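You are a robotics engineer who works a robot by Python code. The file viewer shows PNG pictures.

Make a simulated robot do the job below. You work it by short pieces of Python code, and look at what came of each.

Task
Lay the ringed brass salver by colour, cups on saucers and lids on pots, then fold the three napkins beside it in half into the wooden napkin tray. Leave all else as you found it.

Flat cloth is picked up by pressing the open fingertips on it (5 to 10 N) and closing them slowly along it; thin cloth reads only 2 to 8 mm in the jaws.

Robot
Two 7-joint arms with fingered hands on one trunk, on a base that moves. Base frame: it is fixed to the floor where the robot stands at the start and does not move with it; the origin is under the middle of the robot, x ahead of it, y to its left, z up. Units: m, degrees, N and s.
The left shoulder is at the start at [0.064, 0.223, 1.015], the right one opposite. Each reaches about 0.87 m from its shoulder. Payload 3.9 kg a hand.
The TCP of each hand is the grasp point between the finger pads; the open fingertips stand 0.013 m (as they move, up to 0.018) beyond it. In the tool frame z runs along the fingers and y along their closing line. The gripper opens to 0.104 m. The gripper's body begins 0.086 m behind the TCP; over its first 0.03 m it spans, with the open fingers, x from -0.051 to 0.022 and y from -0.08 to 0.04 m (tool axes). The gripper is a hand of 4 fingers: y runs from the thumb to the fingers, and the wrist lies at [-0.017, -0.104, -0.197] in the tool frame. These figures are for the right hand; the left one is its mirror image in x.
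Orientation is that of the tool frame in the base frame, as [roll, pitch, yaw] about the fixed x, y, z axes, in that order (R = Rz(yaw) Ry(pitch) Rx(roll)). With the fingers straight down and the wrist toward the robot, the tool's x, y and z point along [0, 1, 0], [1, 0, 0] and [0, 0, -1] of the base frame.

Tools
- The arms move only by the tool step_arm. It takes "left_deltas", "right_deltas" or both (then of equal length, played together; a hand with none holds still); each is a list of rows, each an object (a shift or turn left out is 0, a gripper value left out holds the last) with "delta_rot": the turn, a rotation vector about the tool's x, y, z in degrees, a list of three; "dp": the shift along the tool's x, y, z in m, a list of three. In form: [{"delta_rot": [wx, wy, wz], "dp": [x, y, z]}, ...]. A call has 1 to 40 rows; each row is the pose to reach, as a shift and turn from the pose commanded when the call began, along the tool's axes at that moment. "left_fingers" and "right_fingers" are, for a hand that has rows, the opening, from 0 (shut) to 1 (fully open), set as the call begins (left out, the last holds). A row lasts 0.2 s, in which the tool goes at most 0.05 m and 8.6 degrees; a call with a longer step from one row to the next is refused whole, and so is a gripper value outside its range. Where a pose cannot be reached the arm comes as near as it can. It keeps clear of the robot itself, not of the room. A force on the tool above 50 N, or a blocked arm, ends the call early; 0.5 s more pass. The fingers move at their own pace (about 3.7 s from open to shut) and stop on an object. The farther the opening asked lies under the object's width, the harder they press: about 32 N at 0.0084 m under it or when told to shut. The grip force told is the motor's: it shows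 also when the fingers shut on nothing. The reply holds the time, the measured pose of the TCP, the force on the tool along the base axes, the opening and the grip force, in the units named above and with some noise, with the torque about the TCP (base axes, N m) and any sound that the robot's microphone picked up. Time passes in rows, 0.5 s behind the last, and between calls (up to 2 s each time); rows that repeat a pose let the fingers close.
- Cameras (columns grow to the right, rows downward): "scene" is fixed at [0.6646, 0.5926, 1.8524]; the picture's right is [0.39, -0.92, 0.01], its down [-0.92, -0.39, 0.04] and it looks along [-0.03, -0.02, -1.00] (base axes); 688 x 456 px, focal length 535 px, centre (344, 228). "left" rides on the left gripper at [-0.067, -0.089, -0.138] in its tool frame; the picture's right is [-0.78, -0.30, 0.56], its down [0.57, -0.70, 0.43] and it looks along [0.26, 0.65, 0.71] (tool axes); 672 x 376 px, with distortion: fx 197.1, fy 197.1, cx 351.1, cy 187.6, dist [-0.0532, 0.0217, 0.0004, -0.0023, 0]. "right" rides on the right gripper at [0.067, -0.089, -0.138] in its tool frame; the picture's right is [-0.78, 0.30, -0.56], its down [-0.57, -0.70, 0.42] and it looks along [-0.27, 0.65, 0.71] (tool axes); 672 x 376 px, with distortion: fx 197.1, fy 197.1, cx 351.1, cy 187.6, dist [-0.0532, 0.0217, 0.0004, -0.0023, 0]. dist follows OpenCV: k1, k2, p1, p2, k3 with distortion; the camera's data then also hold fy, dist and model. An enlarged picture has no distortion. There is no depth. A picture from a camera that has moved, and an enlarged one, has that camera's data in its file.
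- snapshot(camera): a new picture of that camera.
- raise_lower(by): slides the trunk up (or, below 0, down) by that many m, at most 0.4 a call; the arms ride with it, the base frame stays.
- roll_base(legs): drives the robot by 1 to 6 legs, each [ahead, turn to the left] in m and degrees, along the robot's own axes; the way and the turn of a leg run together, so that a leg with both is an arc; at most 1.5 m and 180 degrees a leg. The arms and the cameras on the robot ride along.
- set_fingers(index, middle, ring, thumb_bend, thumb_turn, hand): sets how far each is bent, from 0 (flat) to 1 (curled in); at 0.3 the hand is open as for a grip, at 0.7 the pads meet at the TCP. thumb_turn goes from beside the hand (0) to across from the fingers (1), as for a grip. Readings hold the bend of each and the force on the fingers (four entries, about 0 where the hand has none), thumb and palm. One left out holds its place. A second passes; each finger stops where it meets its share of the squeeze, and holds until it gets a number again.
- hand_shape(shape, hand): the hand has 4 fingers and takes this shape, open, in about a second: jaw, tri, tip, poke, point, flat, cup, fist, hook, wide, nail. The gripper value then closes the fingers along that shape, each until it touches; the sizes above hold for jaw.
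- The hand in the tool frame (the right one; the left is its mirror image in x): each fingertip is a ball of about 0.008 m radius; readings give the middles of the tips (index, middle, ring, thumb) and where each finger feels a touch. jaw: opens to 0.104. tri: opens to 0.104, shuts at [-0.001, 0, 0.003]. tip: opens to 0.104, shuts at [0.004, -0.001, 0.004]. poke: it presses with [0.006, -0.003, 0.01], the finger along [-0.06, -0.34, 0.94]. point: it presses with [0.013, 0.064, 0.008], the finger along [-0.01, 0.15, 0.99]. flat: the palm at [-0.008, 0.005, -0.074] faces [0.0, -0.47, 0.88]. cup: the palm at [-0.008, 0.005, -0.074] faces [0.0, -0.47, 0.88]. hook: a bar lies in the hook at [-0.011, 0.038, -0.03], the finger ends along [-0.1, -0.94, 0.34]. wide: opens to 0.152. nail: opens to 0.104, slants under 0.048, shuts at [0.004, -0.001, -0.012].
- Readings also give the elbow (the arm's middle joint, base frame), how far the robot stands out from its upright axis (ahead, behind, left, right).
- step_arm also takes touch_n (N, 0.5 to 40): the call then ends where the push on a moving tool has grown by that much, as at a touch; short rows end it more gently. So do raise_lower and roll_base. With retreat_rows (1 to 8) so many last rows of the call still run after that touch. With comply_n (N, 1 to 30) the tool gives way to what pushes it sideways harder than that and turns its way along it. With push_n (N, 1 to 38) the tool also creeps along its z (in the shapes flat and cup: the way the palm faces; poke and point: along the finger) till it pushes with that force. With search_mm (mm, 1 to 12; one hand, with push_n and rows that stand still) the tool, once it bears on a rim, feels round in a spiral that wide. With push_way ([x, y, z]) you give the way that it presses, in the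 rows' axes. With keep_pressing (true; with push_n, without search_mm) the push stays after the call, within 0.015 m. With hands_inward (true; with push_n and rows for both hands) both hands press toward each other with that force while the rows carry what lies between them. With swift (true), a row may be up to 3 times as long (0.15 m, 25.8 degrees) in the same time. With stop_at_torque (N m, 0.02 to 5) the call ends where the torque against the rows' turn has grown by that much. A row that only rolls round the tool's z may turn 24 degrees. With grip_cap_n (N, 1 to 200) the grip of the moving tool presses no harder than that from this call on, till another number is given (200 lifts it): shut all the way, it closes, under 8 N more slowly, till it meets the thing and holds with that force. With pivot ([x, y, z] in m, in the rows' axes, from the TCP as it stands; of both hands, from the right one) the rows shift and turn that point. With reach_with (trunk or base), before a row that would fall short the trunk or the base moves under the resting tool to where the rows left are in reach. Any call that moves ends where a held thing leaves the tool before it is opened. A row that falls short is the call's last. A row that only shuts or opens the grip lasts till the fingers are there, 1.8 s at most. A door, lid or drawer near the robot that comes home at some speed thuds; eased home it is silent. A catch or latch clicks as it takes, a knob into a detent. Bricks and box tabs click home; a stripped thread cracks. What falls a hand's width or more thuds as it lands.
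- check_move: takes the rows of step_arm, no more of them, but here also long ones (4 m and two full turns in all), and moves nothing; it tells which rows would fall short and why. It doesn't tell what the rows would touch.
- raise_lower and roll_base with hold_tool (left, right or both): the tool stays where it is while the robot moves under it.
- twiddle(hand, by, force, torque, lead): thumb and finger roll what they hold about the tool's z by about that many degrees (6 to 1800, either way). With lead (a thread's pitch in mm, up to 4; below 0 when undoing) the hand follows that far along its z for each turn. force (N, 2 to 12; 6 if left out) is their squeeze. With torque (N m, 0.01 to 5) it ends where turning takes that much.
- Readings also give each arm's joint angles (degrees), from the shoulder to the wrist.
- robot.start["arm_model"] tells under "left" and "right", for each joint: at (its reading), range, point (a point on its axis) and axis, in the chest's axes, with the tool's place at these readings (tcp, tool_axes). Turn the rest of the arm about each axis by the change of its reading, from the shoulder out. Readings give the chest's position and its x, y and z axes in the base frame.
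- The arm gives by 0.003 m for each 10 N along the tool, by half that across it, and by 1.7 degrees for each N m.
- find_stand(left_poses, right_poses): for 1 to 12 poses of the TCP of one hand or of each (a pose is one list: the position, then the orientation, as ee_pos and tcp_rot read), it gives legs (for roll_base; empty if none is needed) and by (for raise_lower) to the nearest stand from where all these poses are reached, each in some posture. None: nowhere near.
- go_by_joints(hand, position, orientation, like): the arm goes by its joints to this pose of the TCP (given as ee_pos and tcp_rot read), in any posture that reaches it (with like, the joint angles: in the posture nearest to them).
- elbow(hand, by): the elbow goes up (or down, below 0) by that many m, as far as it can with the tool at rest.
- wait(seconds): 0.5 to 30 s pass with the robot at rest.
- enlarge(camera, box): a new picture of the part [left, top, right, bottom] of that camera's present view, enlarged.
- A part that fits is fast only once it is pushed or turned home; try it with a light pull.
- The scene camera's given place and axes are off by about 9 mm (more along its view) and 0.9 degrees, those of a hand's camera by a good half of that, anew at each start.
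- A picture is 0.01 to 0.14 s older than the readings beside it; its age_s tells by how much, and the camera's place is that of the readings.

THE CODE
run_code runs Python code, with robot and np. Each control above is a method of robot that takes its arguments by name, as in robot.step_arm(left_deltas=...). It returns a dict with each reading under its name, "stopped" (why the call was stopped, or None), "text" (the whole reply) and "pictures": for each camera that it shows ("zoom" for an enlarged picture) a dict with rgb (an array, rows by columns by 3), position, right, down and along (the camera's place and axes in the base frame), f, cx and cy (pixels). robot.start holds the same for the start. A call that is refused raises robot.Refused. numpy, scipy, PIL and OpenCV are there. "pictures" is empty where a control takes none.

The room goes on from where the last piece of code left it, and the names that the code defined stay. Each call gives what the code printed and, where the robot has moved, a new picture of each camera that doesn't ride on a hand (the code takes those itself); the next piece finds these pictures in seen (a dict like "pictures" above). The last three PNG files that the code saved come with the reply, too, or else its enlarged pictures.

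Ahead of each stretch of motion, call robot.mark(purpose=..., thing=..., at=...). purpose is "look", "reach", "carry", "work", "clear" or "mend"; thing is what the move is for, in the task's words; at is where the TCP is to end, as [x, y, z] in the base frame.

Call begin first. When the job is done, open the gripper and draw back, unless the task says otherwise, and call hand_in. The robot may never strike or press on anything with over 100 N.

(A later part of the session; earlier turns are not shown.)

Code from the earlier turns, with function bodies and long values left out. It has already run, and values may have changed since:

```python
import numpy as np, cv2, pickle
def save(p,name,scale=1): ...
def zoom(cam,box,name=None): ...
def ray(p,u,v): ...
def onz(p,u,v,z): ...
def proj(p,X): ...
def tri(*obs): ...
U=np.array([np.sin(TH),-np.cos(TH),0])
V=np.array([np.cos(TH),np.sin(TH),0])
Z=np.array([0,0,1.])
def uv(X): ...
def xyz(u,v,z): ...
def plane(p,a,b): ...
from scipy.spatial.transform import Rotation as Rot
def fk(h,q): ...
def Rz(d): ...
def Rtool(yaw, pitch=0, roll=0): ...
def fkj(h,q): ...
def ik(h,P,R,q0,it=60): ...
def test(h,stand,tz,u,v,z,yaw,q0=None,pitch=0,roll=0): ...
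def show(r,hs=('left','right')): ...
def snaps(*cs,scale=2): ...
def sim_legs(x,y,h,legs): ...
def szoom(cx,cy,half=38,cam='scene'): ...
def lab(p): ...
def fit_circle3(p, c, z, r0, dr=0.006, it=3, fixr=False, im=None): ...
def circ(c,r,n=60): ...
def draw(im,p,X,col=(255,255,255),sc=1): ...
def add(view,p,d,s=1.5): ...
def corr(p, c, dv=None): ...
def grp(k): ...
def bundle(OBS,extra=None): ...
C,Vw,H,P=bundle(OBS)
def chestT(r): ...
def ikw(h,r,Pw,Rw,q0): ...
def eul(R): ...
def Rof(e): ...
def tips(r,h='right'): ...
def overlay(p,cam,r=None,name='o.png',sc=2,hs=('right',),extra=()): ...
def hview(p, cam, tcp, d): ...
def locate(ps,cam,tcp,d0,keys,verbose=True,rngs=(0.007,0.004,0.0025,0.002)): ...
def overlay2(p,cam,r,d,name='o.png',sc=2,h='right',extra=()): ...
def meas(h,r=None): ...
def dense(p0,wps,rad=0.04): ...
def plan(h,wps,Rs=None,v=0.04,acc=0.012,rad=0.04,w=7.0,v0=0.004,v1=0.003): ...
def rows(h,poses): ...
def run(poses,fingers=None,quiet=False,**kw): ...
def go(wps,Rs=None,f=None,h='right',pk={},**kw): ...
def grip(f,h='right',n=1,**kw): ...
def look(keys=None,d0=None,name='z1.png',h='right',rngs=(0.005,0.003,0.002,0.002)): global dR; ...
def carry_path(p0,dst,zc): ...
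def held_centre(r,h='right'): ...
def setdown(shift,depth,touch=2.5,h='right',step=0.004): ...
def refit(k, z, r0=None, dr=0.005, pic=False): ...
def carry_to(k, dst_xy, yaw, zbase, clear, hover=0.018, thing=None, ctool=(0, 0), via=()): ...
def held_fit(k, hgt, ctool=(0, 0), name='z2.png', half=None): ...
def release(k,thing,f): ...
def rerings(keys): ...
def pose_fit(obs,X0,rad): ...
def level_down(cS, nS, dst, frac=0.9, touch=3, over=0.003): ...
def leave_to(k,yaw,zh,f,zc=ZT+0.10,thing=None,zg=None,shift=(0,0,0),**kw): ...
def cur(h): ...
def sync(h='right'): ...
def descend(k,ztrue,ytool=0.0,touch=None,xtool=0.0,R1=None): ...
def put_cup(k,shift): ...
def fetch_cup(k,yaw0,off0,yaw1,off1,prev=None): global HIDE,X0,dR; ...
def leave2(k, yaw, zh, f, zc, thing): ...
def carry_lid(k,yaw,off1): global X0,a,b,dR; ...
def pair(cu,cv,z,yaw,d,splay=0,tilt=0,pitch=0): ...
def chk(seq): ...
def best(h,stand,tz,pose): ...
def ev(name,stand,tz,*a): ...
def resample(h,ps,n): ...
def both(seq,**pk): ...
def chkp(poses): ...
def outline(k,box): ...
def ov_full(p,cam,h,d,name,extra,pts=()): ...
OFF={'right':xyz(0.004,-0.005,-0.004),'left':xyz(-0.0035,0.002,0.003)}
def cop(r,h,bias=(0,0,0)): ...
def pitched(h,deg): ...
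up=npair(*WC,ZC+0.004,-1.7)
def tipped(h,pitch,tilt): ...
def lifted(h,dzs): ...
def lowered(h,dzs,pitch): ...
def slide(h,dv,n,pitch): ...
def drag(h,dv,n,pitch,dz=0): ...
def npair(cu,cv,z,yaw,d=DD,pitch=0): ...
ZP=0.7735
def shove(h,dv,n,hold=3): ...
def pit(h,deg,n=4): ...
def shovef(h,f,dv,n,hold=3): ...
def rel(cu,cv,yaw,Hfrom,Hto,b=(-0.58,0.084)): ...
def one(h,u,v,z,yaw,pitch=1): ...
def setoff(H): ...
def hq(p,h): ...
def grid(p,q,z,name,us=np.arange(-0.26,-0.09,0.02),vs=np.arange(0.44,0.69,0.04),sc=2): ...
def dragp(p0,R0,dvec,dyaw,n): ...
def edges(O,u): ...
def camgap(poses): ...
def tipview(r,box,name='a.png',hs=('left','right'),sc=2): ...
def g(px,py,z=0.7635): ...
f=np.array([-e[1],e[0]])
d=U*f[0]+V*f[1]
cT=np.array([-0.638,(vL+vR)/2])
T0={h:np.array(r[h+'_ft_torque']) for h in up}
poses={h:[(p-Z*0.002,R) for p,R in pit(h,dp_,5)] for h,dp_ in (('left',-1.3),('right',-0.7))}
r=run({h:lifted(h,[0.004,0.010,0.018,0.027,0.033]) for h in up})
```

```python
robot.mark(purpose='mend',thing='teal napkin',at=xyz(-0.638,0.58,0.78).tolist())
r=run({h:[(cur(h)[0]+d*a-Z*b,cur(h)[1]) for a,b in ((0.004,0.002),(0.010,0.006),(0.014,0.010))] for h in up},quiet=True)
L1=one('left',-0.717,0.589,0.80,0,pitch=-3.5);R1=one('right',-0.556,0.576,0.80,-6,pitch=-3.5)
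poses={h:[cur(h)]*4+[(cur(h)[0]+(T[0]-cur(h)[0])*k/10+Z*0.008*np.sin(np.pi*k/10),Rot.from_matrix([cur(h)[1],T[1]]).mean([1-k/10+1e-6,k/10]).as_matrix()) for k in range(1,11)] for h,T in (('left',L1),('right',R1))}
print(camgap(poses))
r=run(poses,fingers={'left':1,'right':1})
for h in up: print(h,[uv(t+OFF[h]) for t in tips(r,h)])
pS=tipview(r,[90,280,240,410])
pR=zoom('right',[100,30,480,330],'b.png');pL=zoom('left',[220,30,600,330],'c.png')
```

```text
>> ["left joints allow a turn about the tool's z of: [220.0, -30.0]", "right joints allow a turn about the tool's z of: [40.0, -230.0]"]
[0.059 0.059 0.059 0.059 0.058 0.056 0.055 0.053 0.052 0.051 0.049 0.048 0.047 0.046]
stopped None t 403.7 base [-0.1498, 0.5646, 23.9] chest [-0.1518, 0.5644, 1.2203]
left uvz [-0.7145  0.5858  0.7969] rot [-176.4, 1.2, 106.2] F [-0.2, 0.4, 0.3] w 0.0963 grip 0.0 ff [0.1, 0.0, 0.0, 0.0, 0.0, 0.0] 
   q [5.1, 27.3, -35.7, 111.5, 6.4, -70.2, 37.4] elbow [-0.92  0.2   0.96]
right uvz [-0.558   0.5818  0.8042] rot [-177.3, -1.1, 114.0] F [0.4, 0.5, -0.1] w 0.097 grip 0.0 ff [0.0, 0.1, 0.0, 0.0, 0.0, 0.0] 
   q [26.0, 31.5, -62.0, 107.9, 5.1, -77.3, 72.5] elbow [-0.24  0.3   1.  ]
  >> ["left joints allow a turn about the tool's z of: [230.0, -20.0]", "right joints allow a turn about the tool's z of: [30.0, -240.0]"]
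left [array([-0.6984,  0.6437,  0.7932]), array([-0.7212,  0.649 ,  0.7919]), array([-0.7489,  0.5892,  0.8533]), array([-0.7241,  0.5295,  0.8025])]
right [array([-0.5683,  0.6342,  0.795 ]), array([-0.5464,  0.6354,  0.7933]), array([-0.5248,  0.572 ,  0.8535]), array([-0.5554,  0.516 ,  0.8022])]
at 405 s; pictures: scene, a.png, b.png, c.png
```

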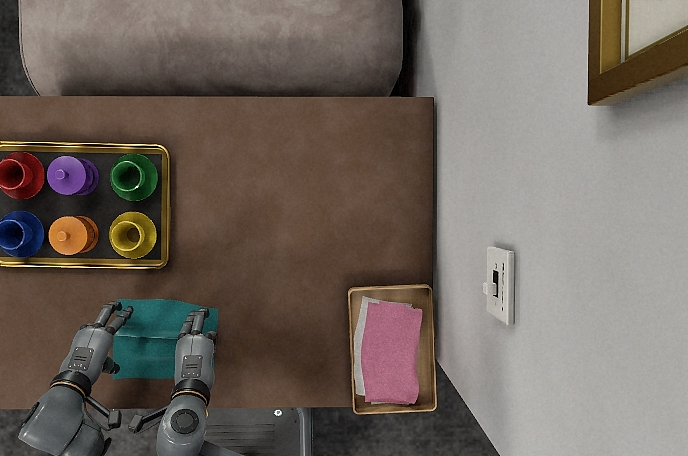

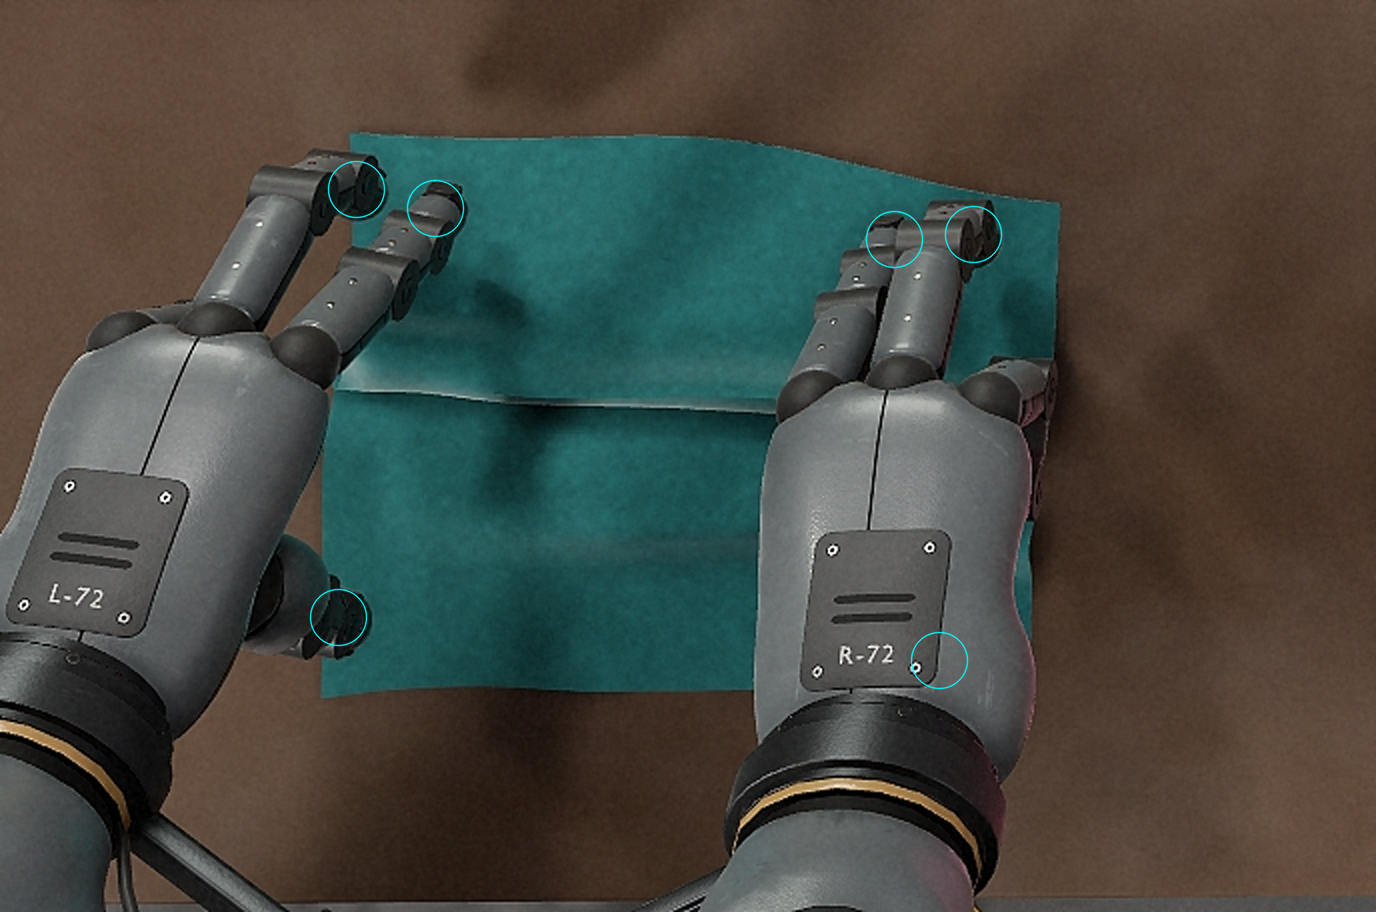

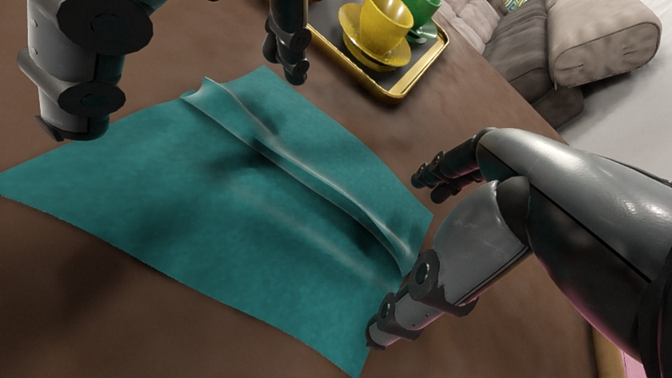

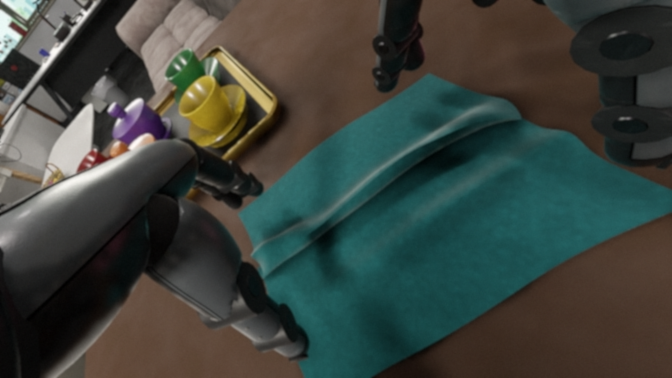

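```python
L2=one('left',-0.717,0.589,ZP+0.007,-1,pitch=-3.5);R2=one('right',-0.553,0.576,ZP+0.007,-2,pitch=-3.5)
poses=both([{'left':L2,'right':R2}],v=0.012,acc=0.006);print(camgap(poses))
r=run(poses,quiet=True)
poses={h:[(cur(h)[0]-Z*0.001,cur(h)[1])]*5+[(cur(h)[0]-Z*0.001+dv*(i+1)/10,cur(h)[1]) for i in range(10)] for h,dv in (('left',V*0.018-U*0.004),('right',V*0.029-U*0.003))}
print(camgap(poses))
r=run(poses,push_n=3)
for h in up: print(h,[uv(t+OFF[h]) for t in tips(r,h)])
pS=tipview(r,[90,280,240,410])
pR=zoom('right',[100,30,480,330],'b.png');pL=zoom('left',[220,30,600,330],'c.png')
```

```text
[0.049 0.054 0.057]
  >> ["left joints allow a turn about the tool's z of: [220.0, -20.0]", "right joints allow a turn about the tool's z of: [40.0, -230.0]"]
[0.057 0.057 0.057 0.057 0.057 0.056 0.056 0.056 0.056 0.056 0.056 0.056 0.056 0.056 0.056]
stopped None t 411.2 base [-0.1497, 0.5647, 23.9] chest [-0.1528, 0.5638, 1.2204]
left uvz [-0.7181  0.6031  0.775 ] rot [-176.8, 1.2, 104.9] F [-1.5, -1.0, 2.8] w 0.103 grip 0.1 ff [0.0, 0.0, 0.1, 0.0, 0.1, 0.1] 
   q [7.0, 26.8, -35.8, 105.5, 7.8, -65.3, 35.6] elbow [-0.92  0.21  0.96]
right uvz [-0.5577  0.6105  0.7806] rot [-177.5, -1.0, 118.0] F [-1.0, -0.3, 1.7] w 0.097 grip 0.0 ff [0.0, 0.0, 0.1, 0.0, 0.0, 0.0] 
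   q [28.2, 30.3, -62.0, 100.0, 7.4, -69.4, 68.1] elbow [-0.25  0.31  1.  ]
  >> ["left joints allow a turn about the tool's z of: [220.0, -30.0]", "right joints allow a turn about the tool's z of: [40.0, -170.0]"]
left [array([-0.7007,  0.661 ,  0.7726]), array([-0.7235,  0.6664,  0.7705]), array([-0.7525,  0.6069,  0.8314]), array([-0.7291,  0.547 ,  0.7802])]
right [array([-0.572 ,  0.662 ,  0.7716]), array([-0.5508,  0.6659,  0.7712]), array([-0.5244,  0.6028,  0.8299]), array([-0.5509,  0.5449,  0.7784])]
at 412 s; pictures: scene, a.png, b.png, c.png
```

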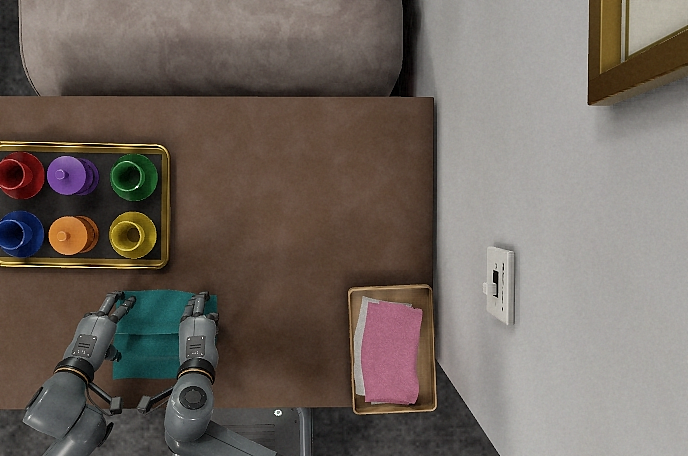

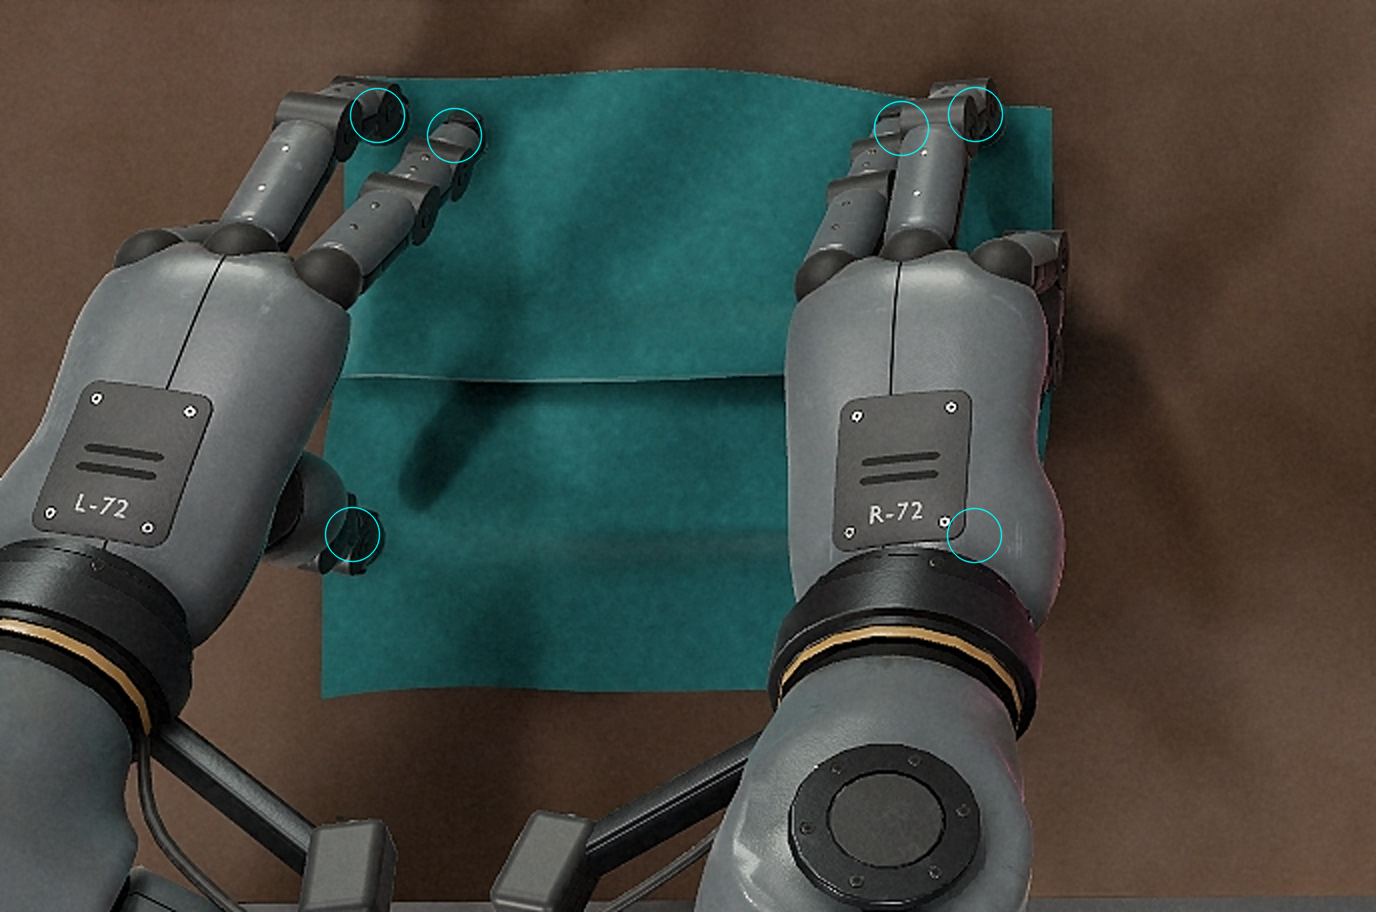

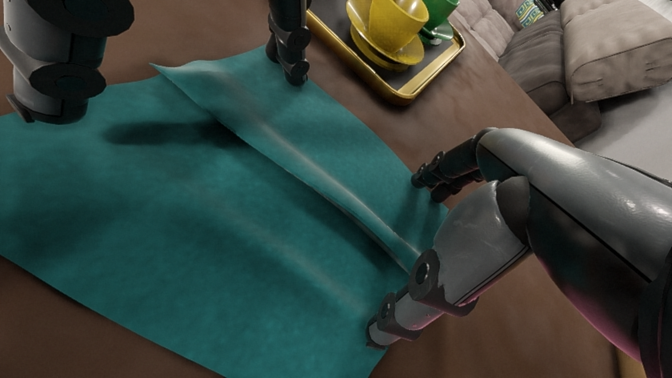

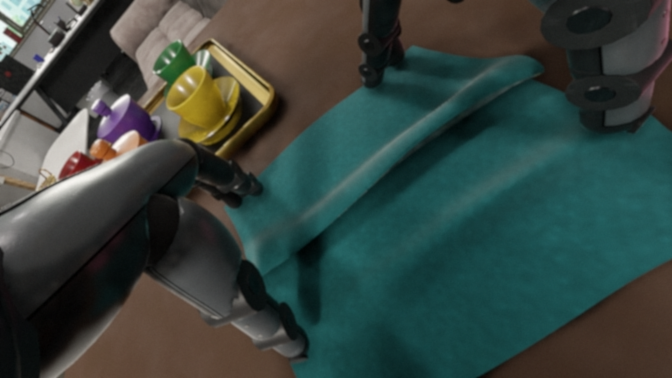

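```python
poses={h:[(cur(h)[0]+dv*(i+1)/9,cur(h)[1]) for i in range(9)] for h,dv in (('left',V*0.030),('right',V*0.032))}
r=run(poses,push_n=3)
for h in up: print(h,[uv(t+OFF[h]) for t in tips(r,h)])
pS=tipview(r,[90,262,240,400])
pR=zoom('right',[0,30,480,376],'b.png');pL=zoom('left',[220,30,672,376],'c.png')
```

```text
stopped None t 416.8 base [-0.1497, 0.5647, 23.9] chest [-0.1532, 0.5637, 1.2204]
left uvz [-0.7184  0.6325  0.7746] rot [-176.8, 1.1, 105.0] F [-3.2, -1.0, 4.7] w 0.1024 grip 0.1 ff [0.0, 0.1, 0.0, 0.1, 0.1, 0.1] 
   q [11.6, 25.4, -35.2, 99.7, 10.0, -64.3, 34.5] elbow [-0.91  0.23  0.96]
right uvz [-0.5577  0.6422  0.7814] rot [-177.5, -1.0, 118.0] F [0.1, 0.6, 0.7] w 0.097 grip 0.1 ff [0.0, 0.0, 0.1, 0.1, 0.0, 0.0] 
   q [31.5, 28.2, -60.7, 93.9, 10.4, -67.1, 65.8] elbow [-0.26  0.33  1.  ]
  >> ["left joints allow a turn about the tool's z of: [150.0, -30.0]", "right joints allow a turn about the tool's z of: [30.0, -130.0]"]
left [array([-0.701 ,  0.6903,  0.7721]), array([-0.7234,  0.6955,  0.7709]), array([-0.7527,  0.6361,  0.831 ]), array([-0.7292,  0.5763,  0.7798])]
right [array([-0.5721,  0.6937,  0.7724]), array([-0.5503,  0.6974,  0.7702]), array([-0.5244,  0.6344,  0.8307]), array([-0.551 ,  0.5765,  0.7792])]
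at 418 s; pictures: scene, a.png, b.png, c.png
```

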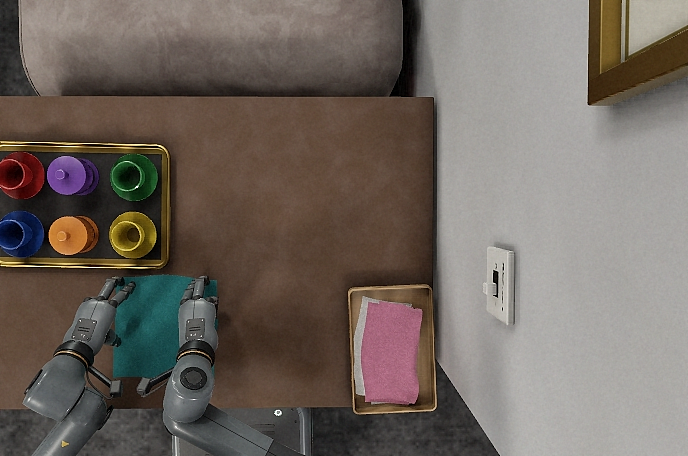

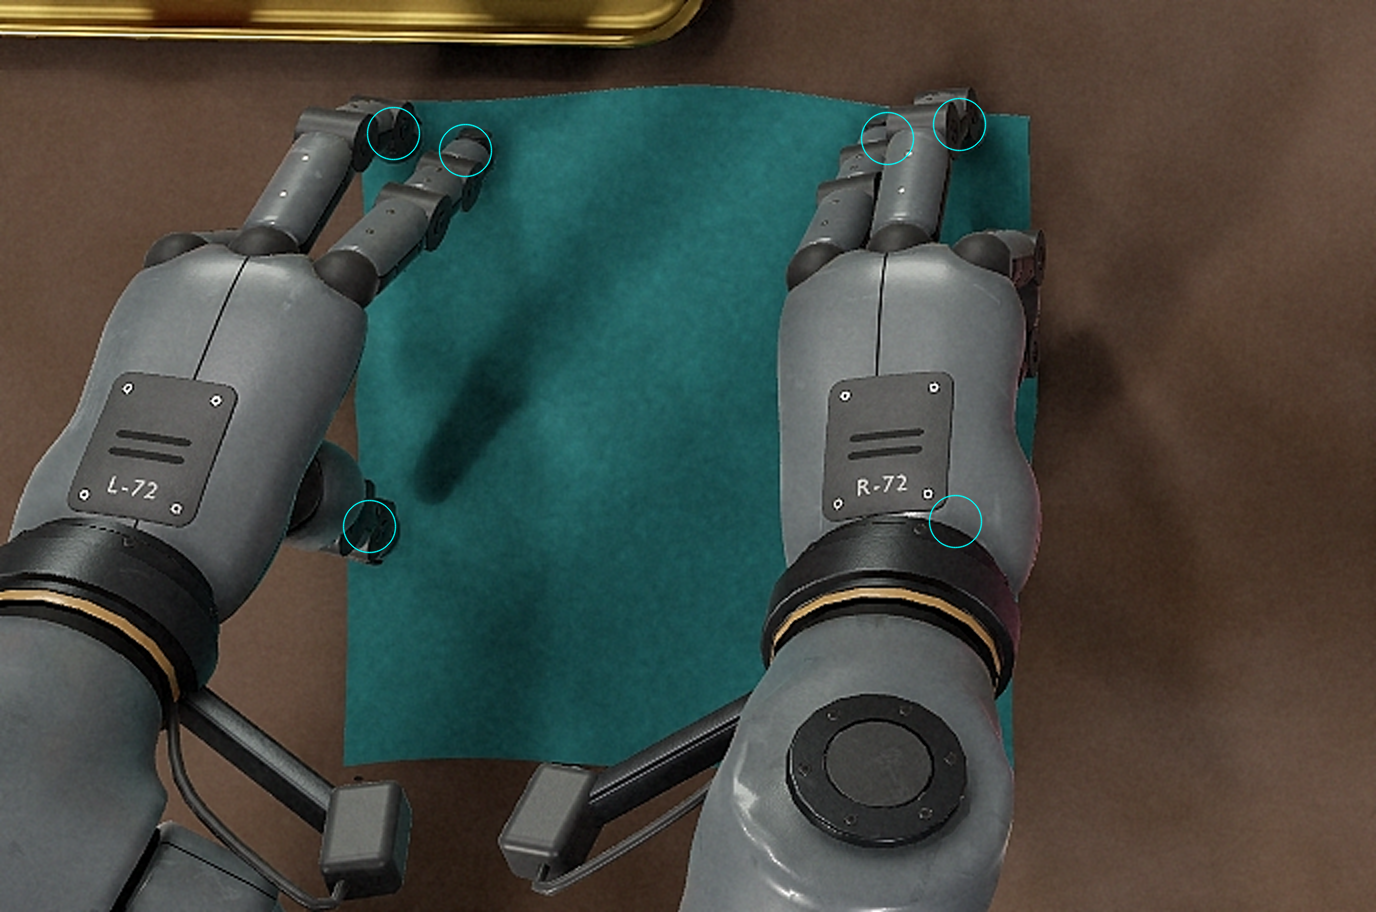

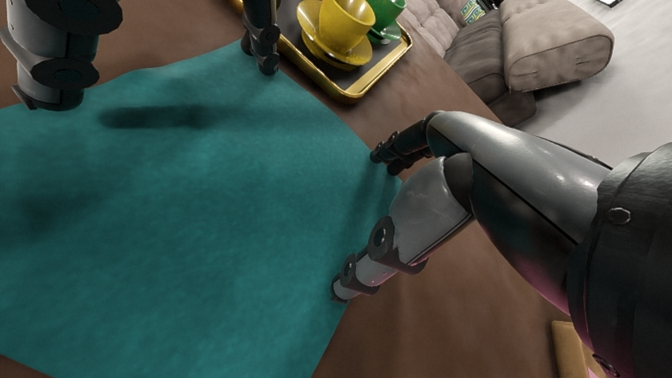

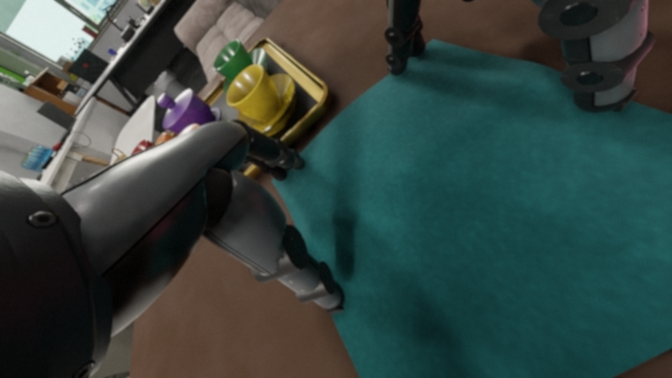

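```python
qS=corr(pS,C['S']);print(g(420,101),g(420,759),g(345,765),g(1028,116),g(355,400),g(1036,420))
cT=np.array([-0.637,0.5995]);yw=-1.8;c0=cT-f*(0.032+0.060)
s1={h:(cur(h)[0]+Z*0.013-d*0.004,cur(h)[1]) for h in up}
s2=npair(*(c0+f*0.005),ZP+0.014,yw,d=0.083,pitch=-1.5);s3=npair(*c0,ZP+0.005,yw,d=0.083,pitch=-1.5)
poses=both([s1,s2,s3],rad=0.008,v=0.03);print(camgap(poses))
robot.mark(purpose='reach',thing='teal napkin',at=xyz(*c0,0.775).tolist())
if chkp(poses):
    r=run(poses,quiet=True)
    robot.mark(purpose='work',thing='teal napkin',at=xyz(*(c0+f*0.024),0.774).tolist())
    r=run({h:[(cur(h)[0]-Z*0.002,cur(h)[1])]*5+[(cur(h)[0]-Z*0.002+d*0.024*(i+1)/9,cur(h)[1]) for i in range(9)] for h in up},push_n=3)
    for h in up: print(h,[uv(t+OFF[h]) for t in tips(r,h)])
pS=tipview(r,[90,262,240,400])
pR=zoom('right',[150,30,480,280],'b.png');pL=zoom('left',[220,0,560,270],'c.png')
```

```text
[-0.718   0.7046  0.7635] [-0.7217  0.4993  0.7635] [-0.745   0.4976  0.7635] [-0.531   0.6991  0.7635] [-0.7397  0.6118  0.7635] [-0.5296  0.6043  0.7635]
[0.056 0.056 0.057 0.058 0.059 0.06  0.06  0.06 ]
['every row is in reach']
  >> ["left joints allow a turn about the tool's z of: [250.0, -30.0]", "right joints allow a turn about the tool's z of: [40.0, -260.0]"]
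stopped None t 425.2 base [-0.1497, 0.5647, 23.9] chest [-0.1529, 0.5637, 1.2204]
left uvz [-0.7193  0.5298  0.7735] rot [-178.7, 1.1, 104.1] F [-1.8, -0.5, 2.9] w 0.1024 grip 0.1 ff [0.1, 0.0, 0.0, 0.0, 0.0, 0.1] 
   q [-6.5, 29.8, -37.3, 117.5, -0.5, -63.1, 37.3] elbow [-0.93  0.14  0.96]
right uvz [-0.5578  0.5345  0.7781] rot [-179.4, -1.1, 118.0] F [-0.6, -0.2, 1.9] w 0.097 grip 0.1 ff [0.1, 0.0, 0.0, 0.1, 0.0, 0.0] 
   q [18.6, 33.5, -65.5, 111.5, -4.1, -73.1, 72.9] elbow [-0.23  0.26  0.98]
  >> ["left joints allow a turn about the tool's z of: [240.0, -30.0]", "right joints allow a turn about the tool's z of: [40.0, -250.0]"]
left [array([-0.7011,  0.5875,  0.7729]), array([-0.7236,  0.5938,  0.771 ]), array([-0.7539,  0.5322,  0.8297]), array([-0.731 ,  0.4737,  0.7767])]
right [array([-0.5721,  0.5862,  0.7711]), array([-0.5499,  0.5907,  0.7691]), array([-0.5242,  0.525 ,  0.8272]), array([-0.5511,  0.4689,  0.7739])]
at 426 s; pictures: scene, a.png, b.png, c.png
```

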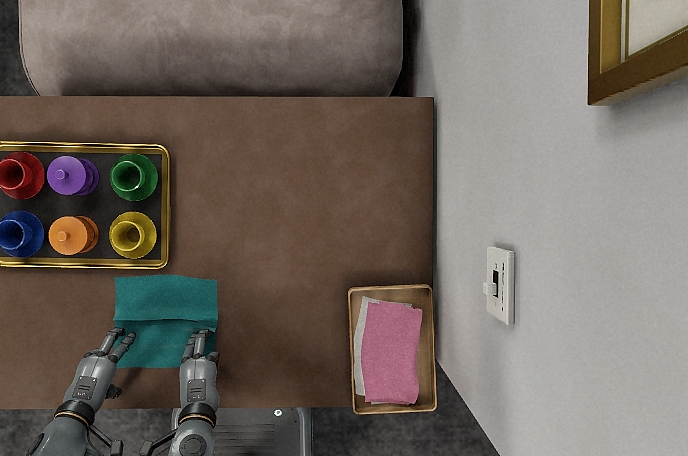

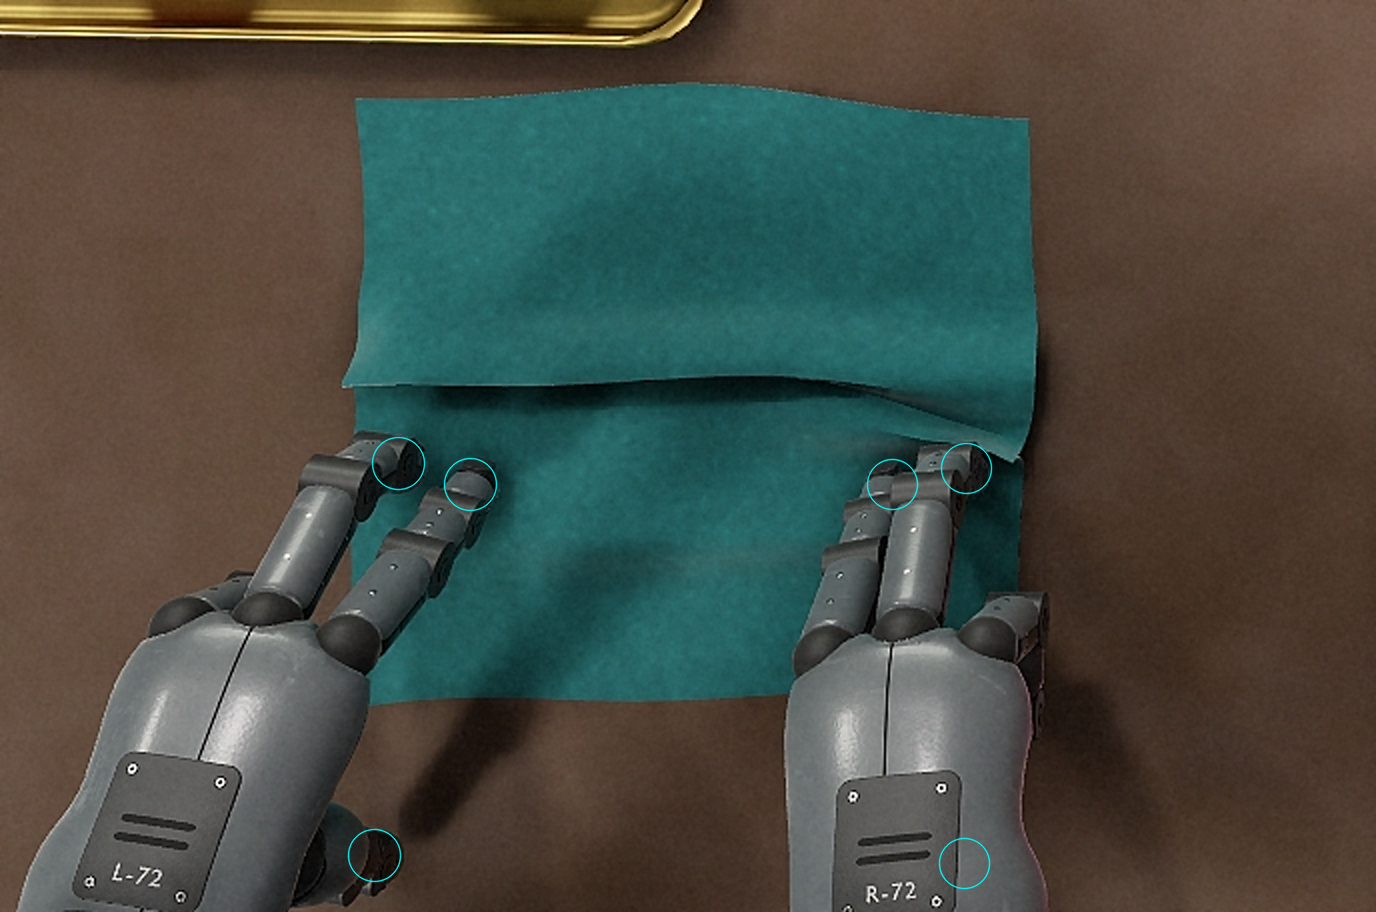

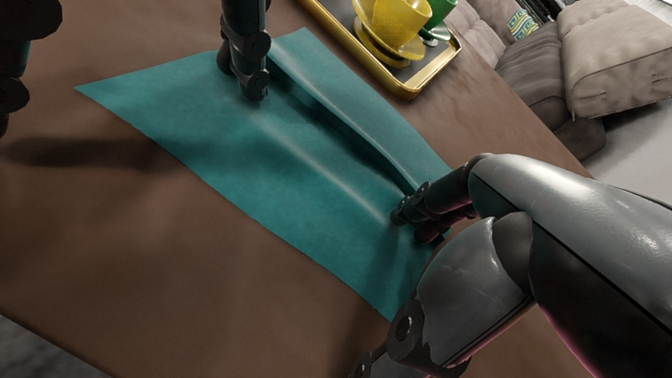

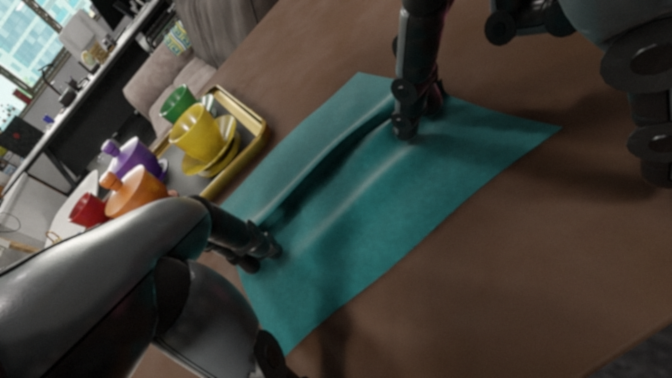

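```python
pl,Rl=cur('left');pr,Rr_=cur('right');print(uv(pl),uv(meas('left')[0]),uv(pr),uv(meas('right')[0]))
pr1=meas('right')[0]+Z*0.002
poses={'right':[(pr1,Rr_)]+[(pr1+d*0.014*(i+1)/5,Rr_) for i in range(5)],'left':[(pl+d*0.013*(i+1)/6,Rl) for i in range(6)]}
r=run(poses)
pS=tipview(r,[90,262,240,400])
pR=zoom('right',[180,0,480,230],'b.png');pL=zoom('left',[220,30,520,270],'c.png')
```

```text
[-0.7194  0.5308  0.7718] [-0.7193  0.5298  0.7735] [-0.5578  0.5348  0.777 ] [-0.5578  0.5345  0.7781]
stopped None t 429.9 base [-0.1498, 0.5646, 23.9] chest [-0.1524, 0.564, 1.2205]
right uvz [-0.5567  0.5488  0.7805] rot [-179.1, -1.1, 118.0] F [0.1, 0.0, -0.1] w 0.0966 grip 0.1 ff [0.1, 0.0, 0.0, 0.0, 0.1, 0.0] 
   q [19.9, 33.1, -64.2, 110.1, -2.0, -72.6, 71.6] elbow [-0.23  0.27  0.98]
left uvz [-0.7194  0.5433  0.7736] rot [-178.7, 1.0, 104.2] F [-2.1, -0.4, 2.9] w 0.1024 grip 0.1 ff [0.0, 0.1, 0.0, 0.0, 0.0, 0.0] 
   q [-4.3, 29.2, -36.9, 115.6, 0.6, -63.3, 36.9] elbow [-0.93  0.15  0.96]
  >> ["left joints allow a turn about the tool's z of: [240.0, -30.0]", "right joints allow a turn about the tool's z of: [40.0, -250.0]"]
at 431 s; pictures: scene, a.png, b.png, c.png
```

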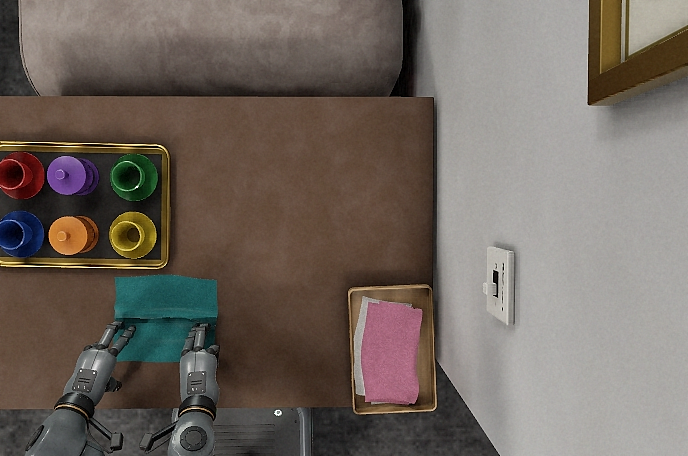

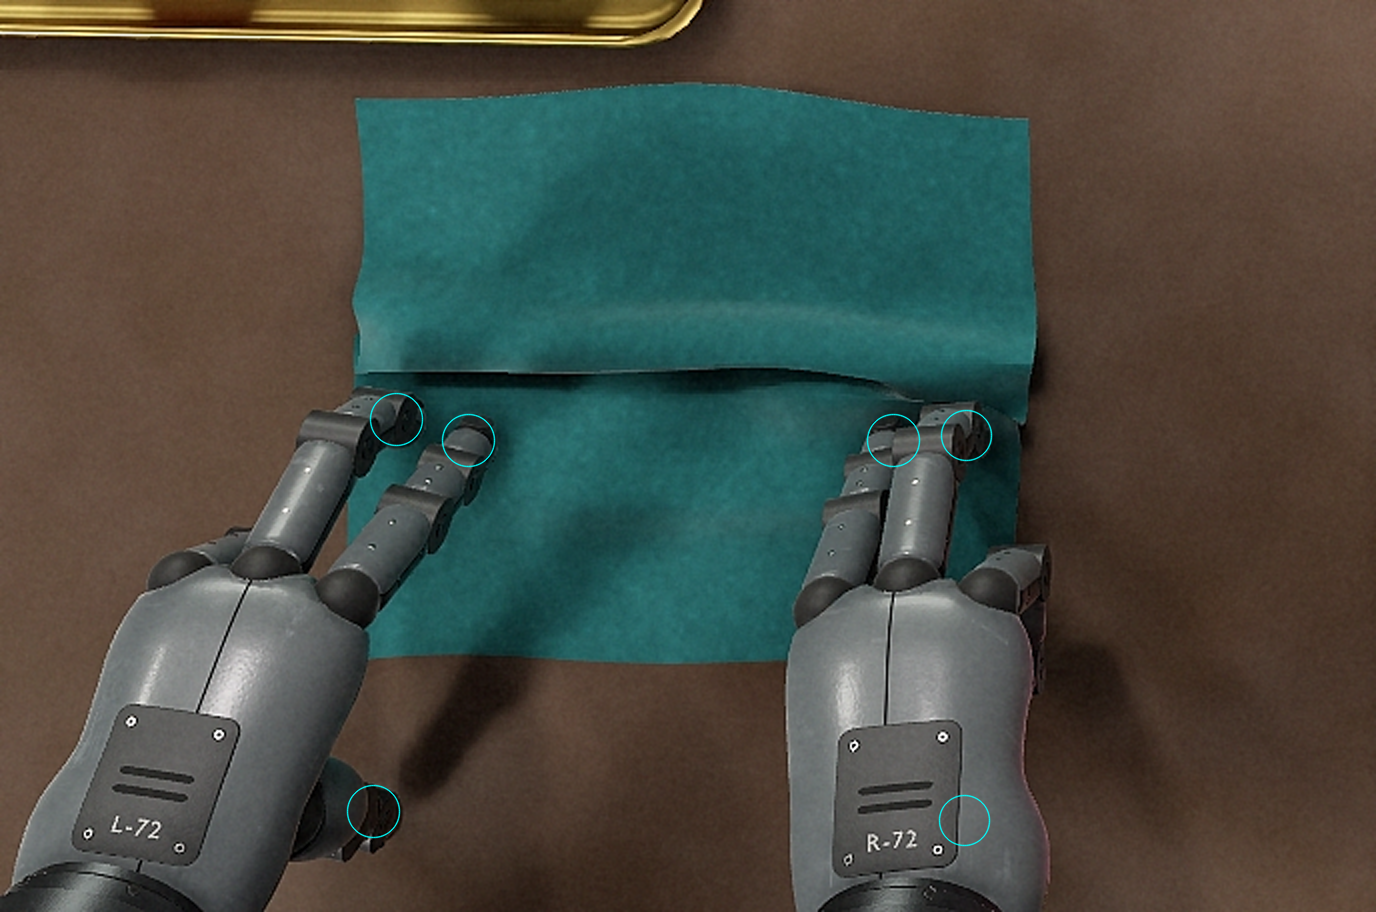

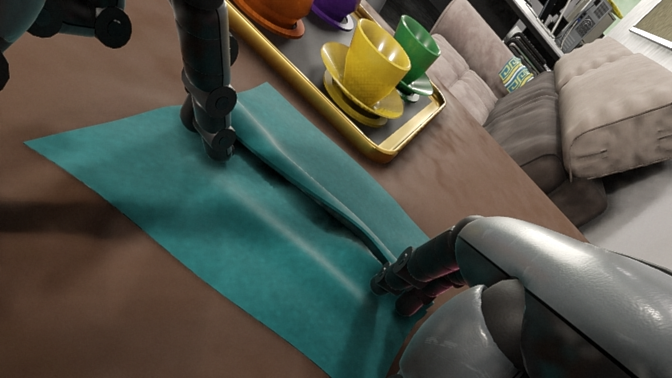

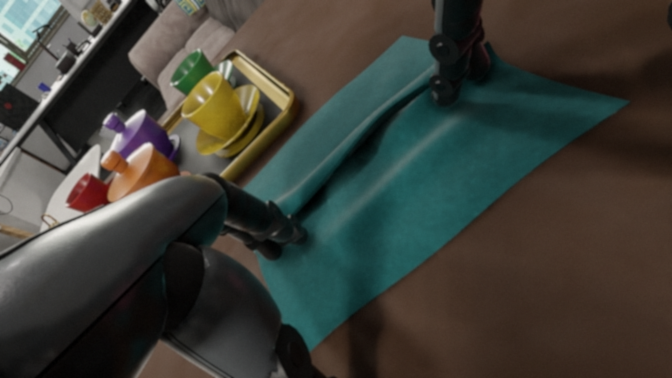

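```python
pl,Rl=cur('left');pr,Rr_=cur('right')
poses={'right':[(pr-Z*0.0025,Rr_)]+[(pr-Z*0.003+d*0.006*(i+1)/6,Rr_) for i in range(6)],'left':[(pl+d*0.017*(i+1)/7,Rl) for i in range(7)]}
r=run(poses)
pS=tipview(r,[100,270,230,375])
pR=zoom('right',[180,0,480,230],'b.png');pL=zoom('left',[220,30,520,270],'c.png')
```

```text
stopped None t 434.8 base [-0.1498, 0.5646, 23.9] chest [-0.1531, 0.5638, 1.2205]
right uvz [-0.5575  0.5537  0.7785] rot [-179.6, -1.0, 118.0] F [-2.2, -0.9, 3.3] w 0.097 grip 0.0 ff [0.1, 0.1, 0.0, 0.0, 0.0, 0.0] 
   q [20.3, 32.6, -64.2, 108.9, -2.2, -71.9, 71.6] elbow [-0.23  0.27  0.98]
left uvz [-0.7188  0.5603  0.7728] rot [-178.6, 1.0, 104.2] F [-1.7, 0.1, 2.3] w 0.1027 grip 0.1 ff [0.0, 0.0, 0.1, 0.0, 0.1, 0.0] 
   q [-1.4, 28.3, -36.5, 112.8, 2.3, -63.3, 36.3] elbow [-0.92  0.16  0.96]
  >> ["left joints allow a turn about the tool's z of: [230.0, -20.0]", "right joints allow a turn about the tool's z of: [40.0, -250.0]"]
at 436 s; pictures: scene, a.png, b.png, c.png
```

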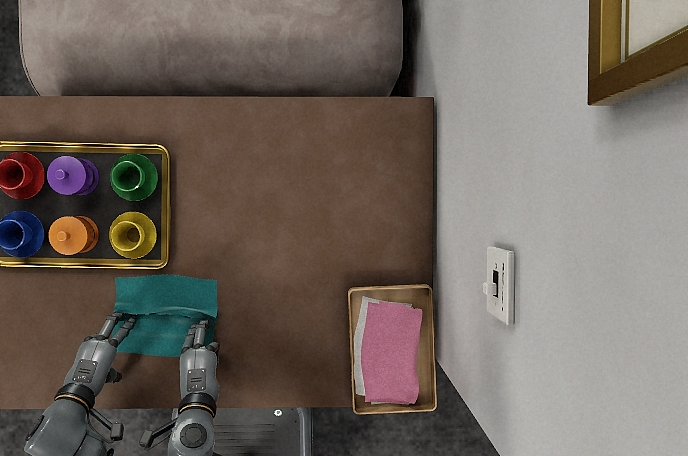

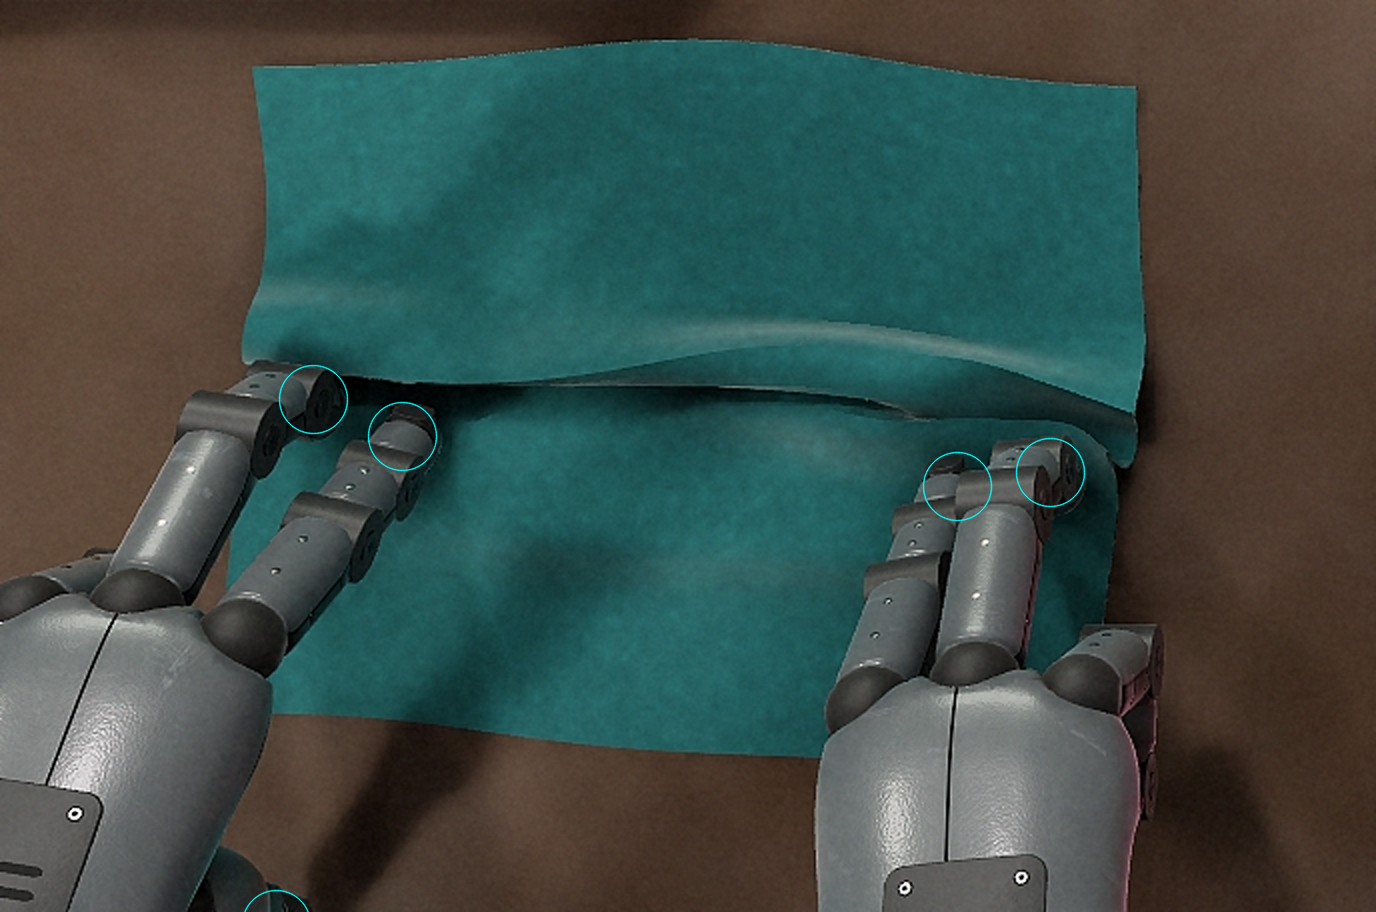

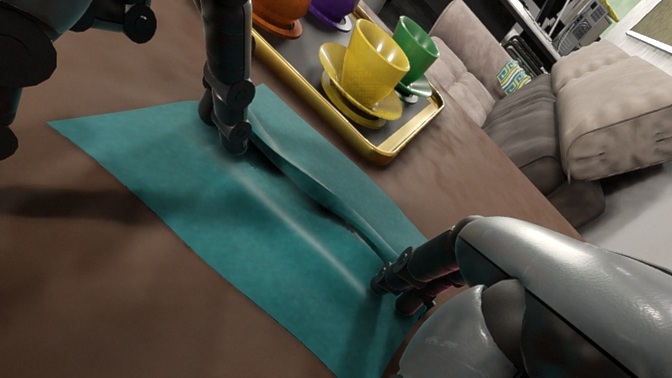

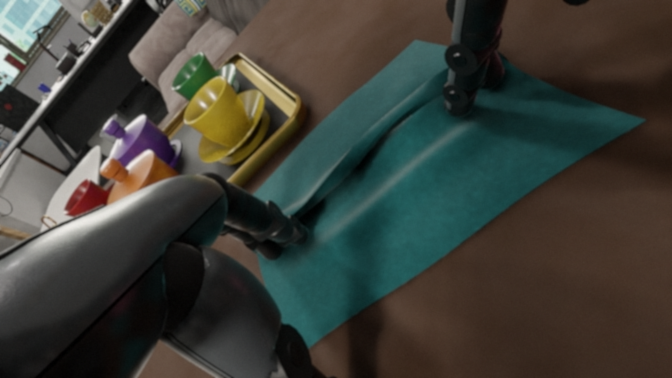

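```python
robot.mark(purpose='mend',thing='teal napkin',at=xyz(-0.638,0.535,0.775).tolist())
poses={h:[(cur(h)[0]-d*dv*(i+1)/8,cur(h)[1]) for i in range(8)] for h,dv in (('left',0.027),('right',0.018))}
r=run(poses,push_n=3)
pS=tipview(r,[100,270,230,375])
pR=zoom('right',[180,0,480,230],'b.png');pL=zoom('left',[220,30,520,270],'c.png')
```

```text
stopped None t 438.0 base [-0.1497, 0.5647, 23.9] chest [-0.1519, 0.5642, 1.2204]
left uvz [-0.7196  0.5344  0.7735] rot [-178.9, 1.1, 104.1] F [1.3, 1.4, 4.8] w 0.1027 grip 0.0 ff [0.1, 0.0, 0.0, 0.1, 0.0, 0.0] 
   q [-6.1, 29.4, -37.1, 117.0, -0.5, -62.9, 37.0] elbow [-0.93  0.14  0.96]
right uvz [-0.5579  0.5381  0.7777] rot [-179.7, -1.1, 118.0] F [2.4, 1.2, 3.7] w 0.097 grip 0.1 ff [0.0, 0.1, 0.1, 0.1, 0.1, 0.0] 
   q [18.3, 33.2, -65.0, 111.1, -4.4, -72.7, 72.5] elbow [-0.23  0.26  0.98]
  >> ["left joints allow a turn about the tool's z of: [240.0, -30.0]", "right joints allow a turn about the tool's z of: [40.0, -250.0]"]
at 439 s; pictures: scene, a.png, b.png, c.png
```

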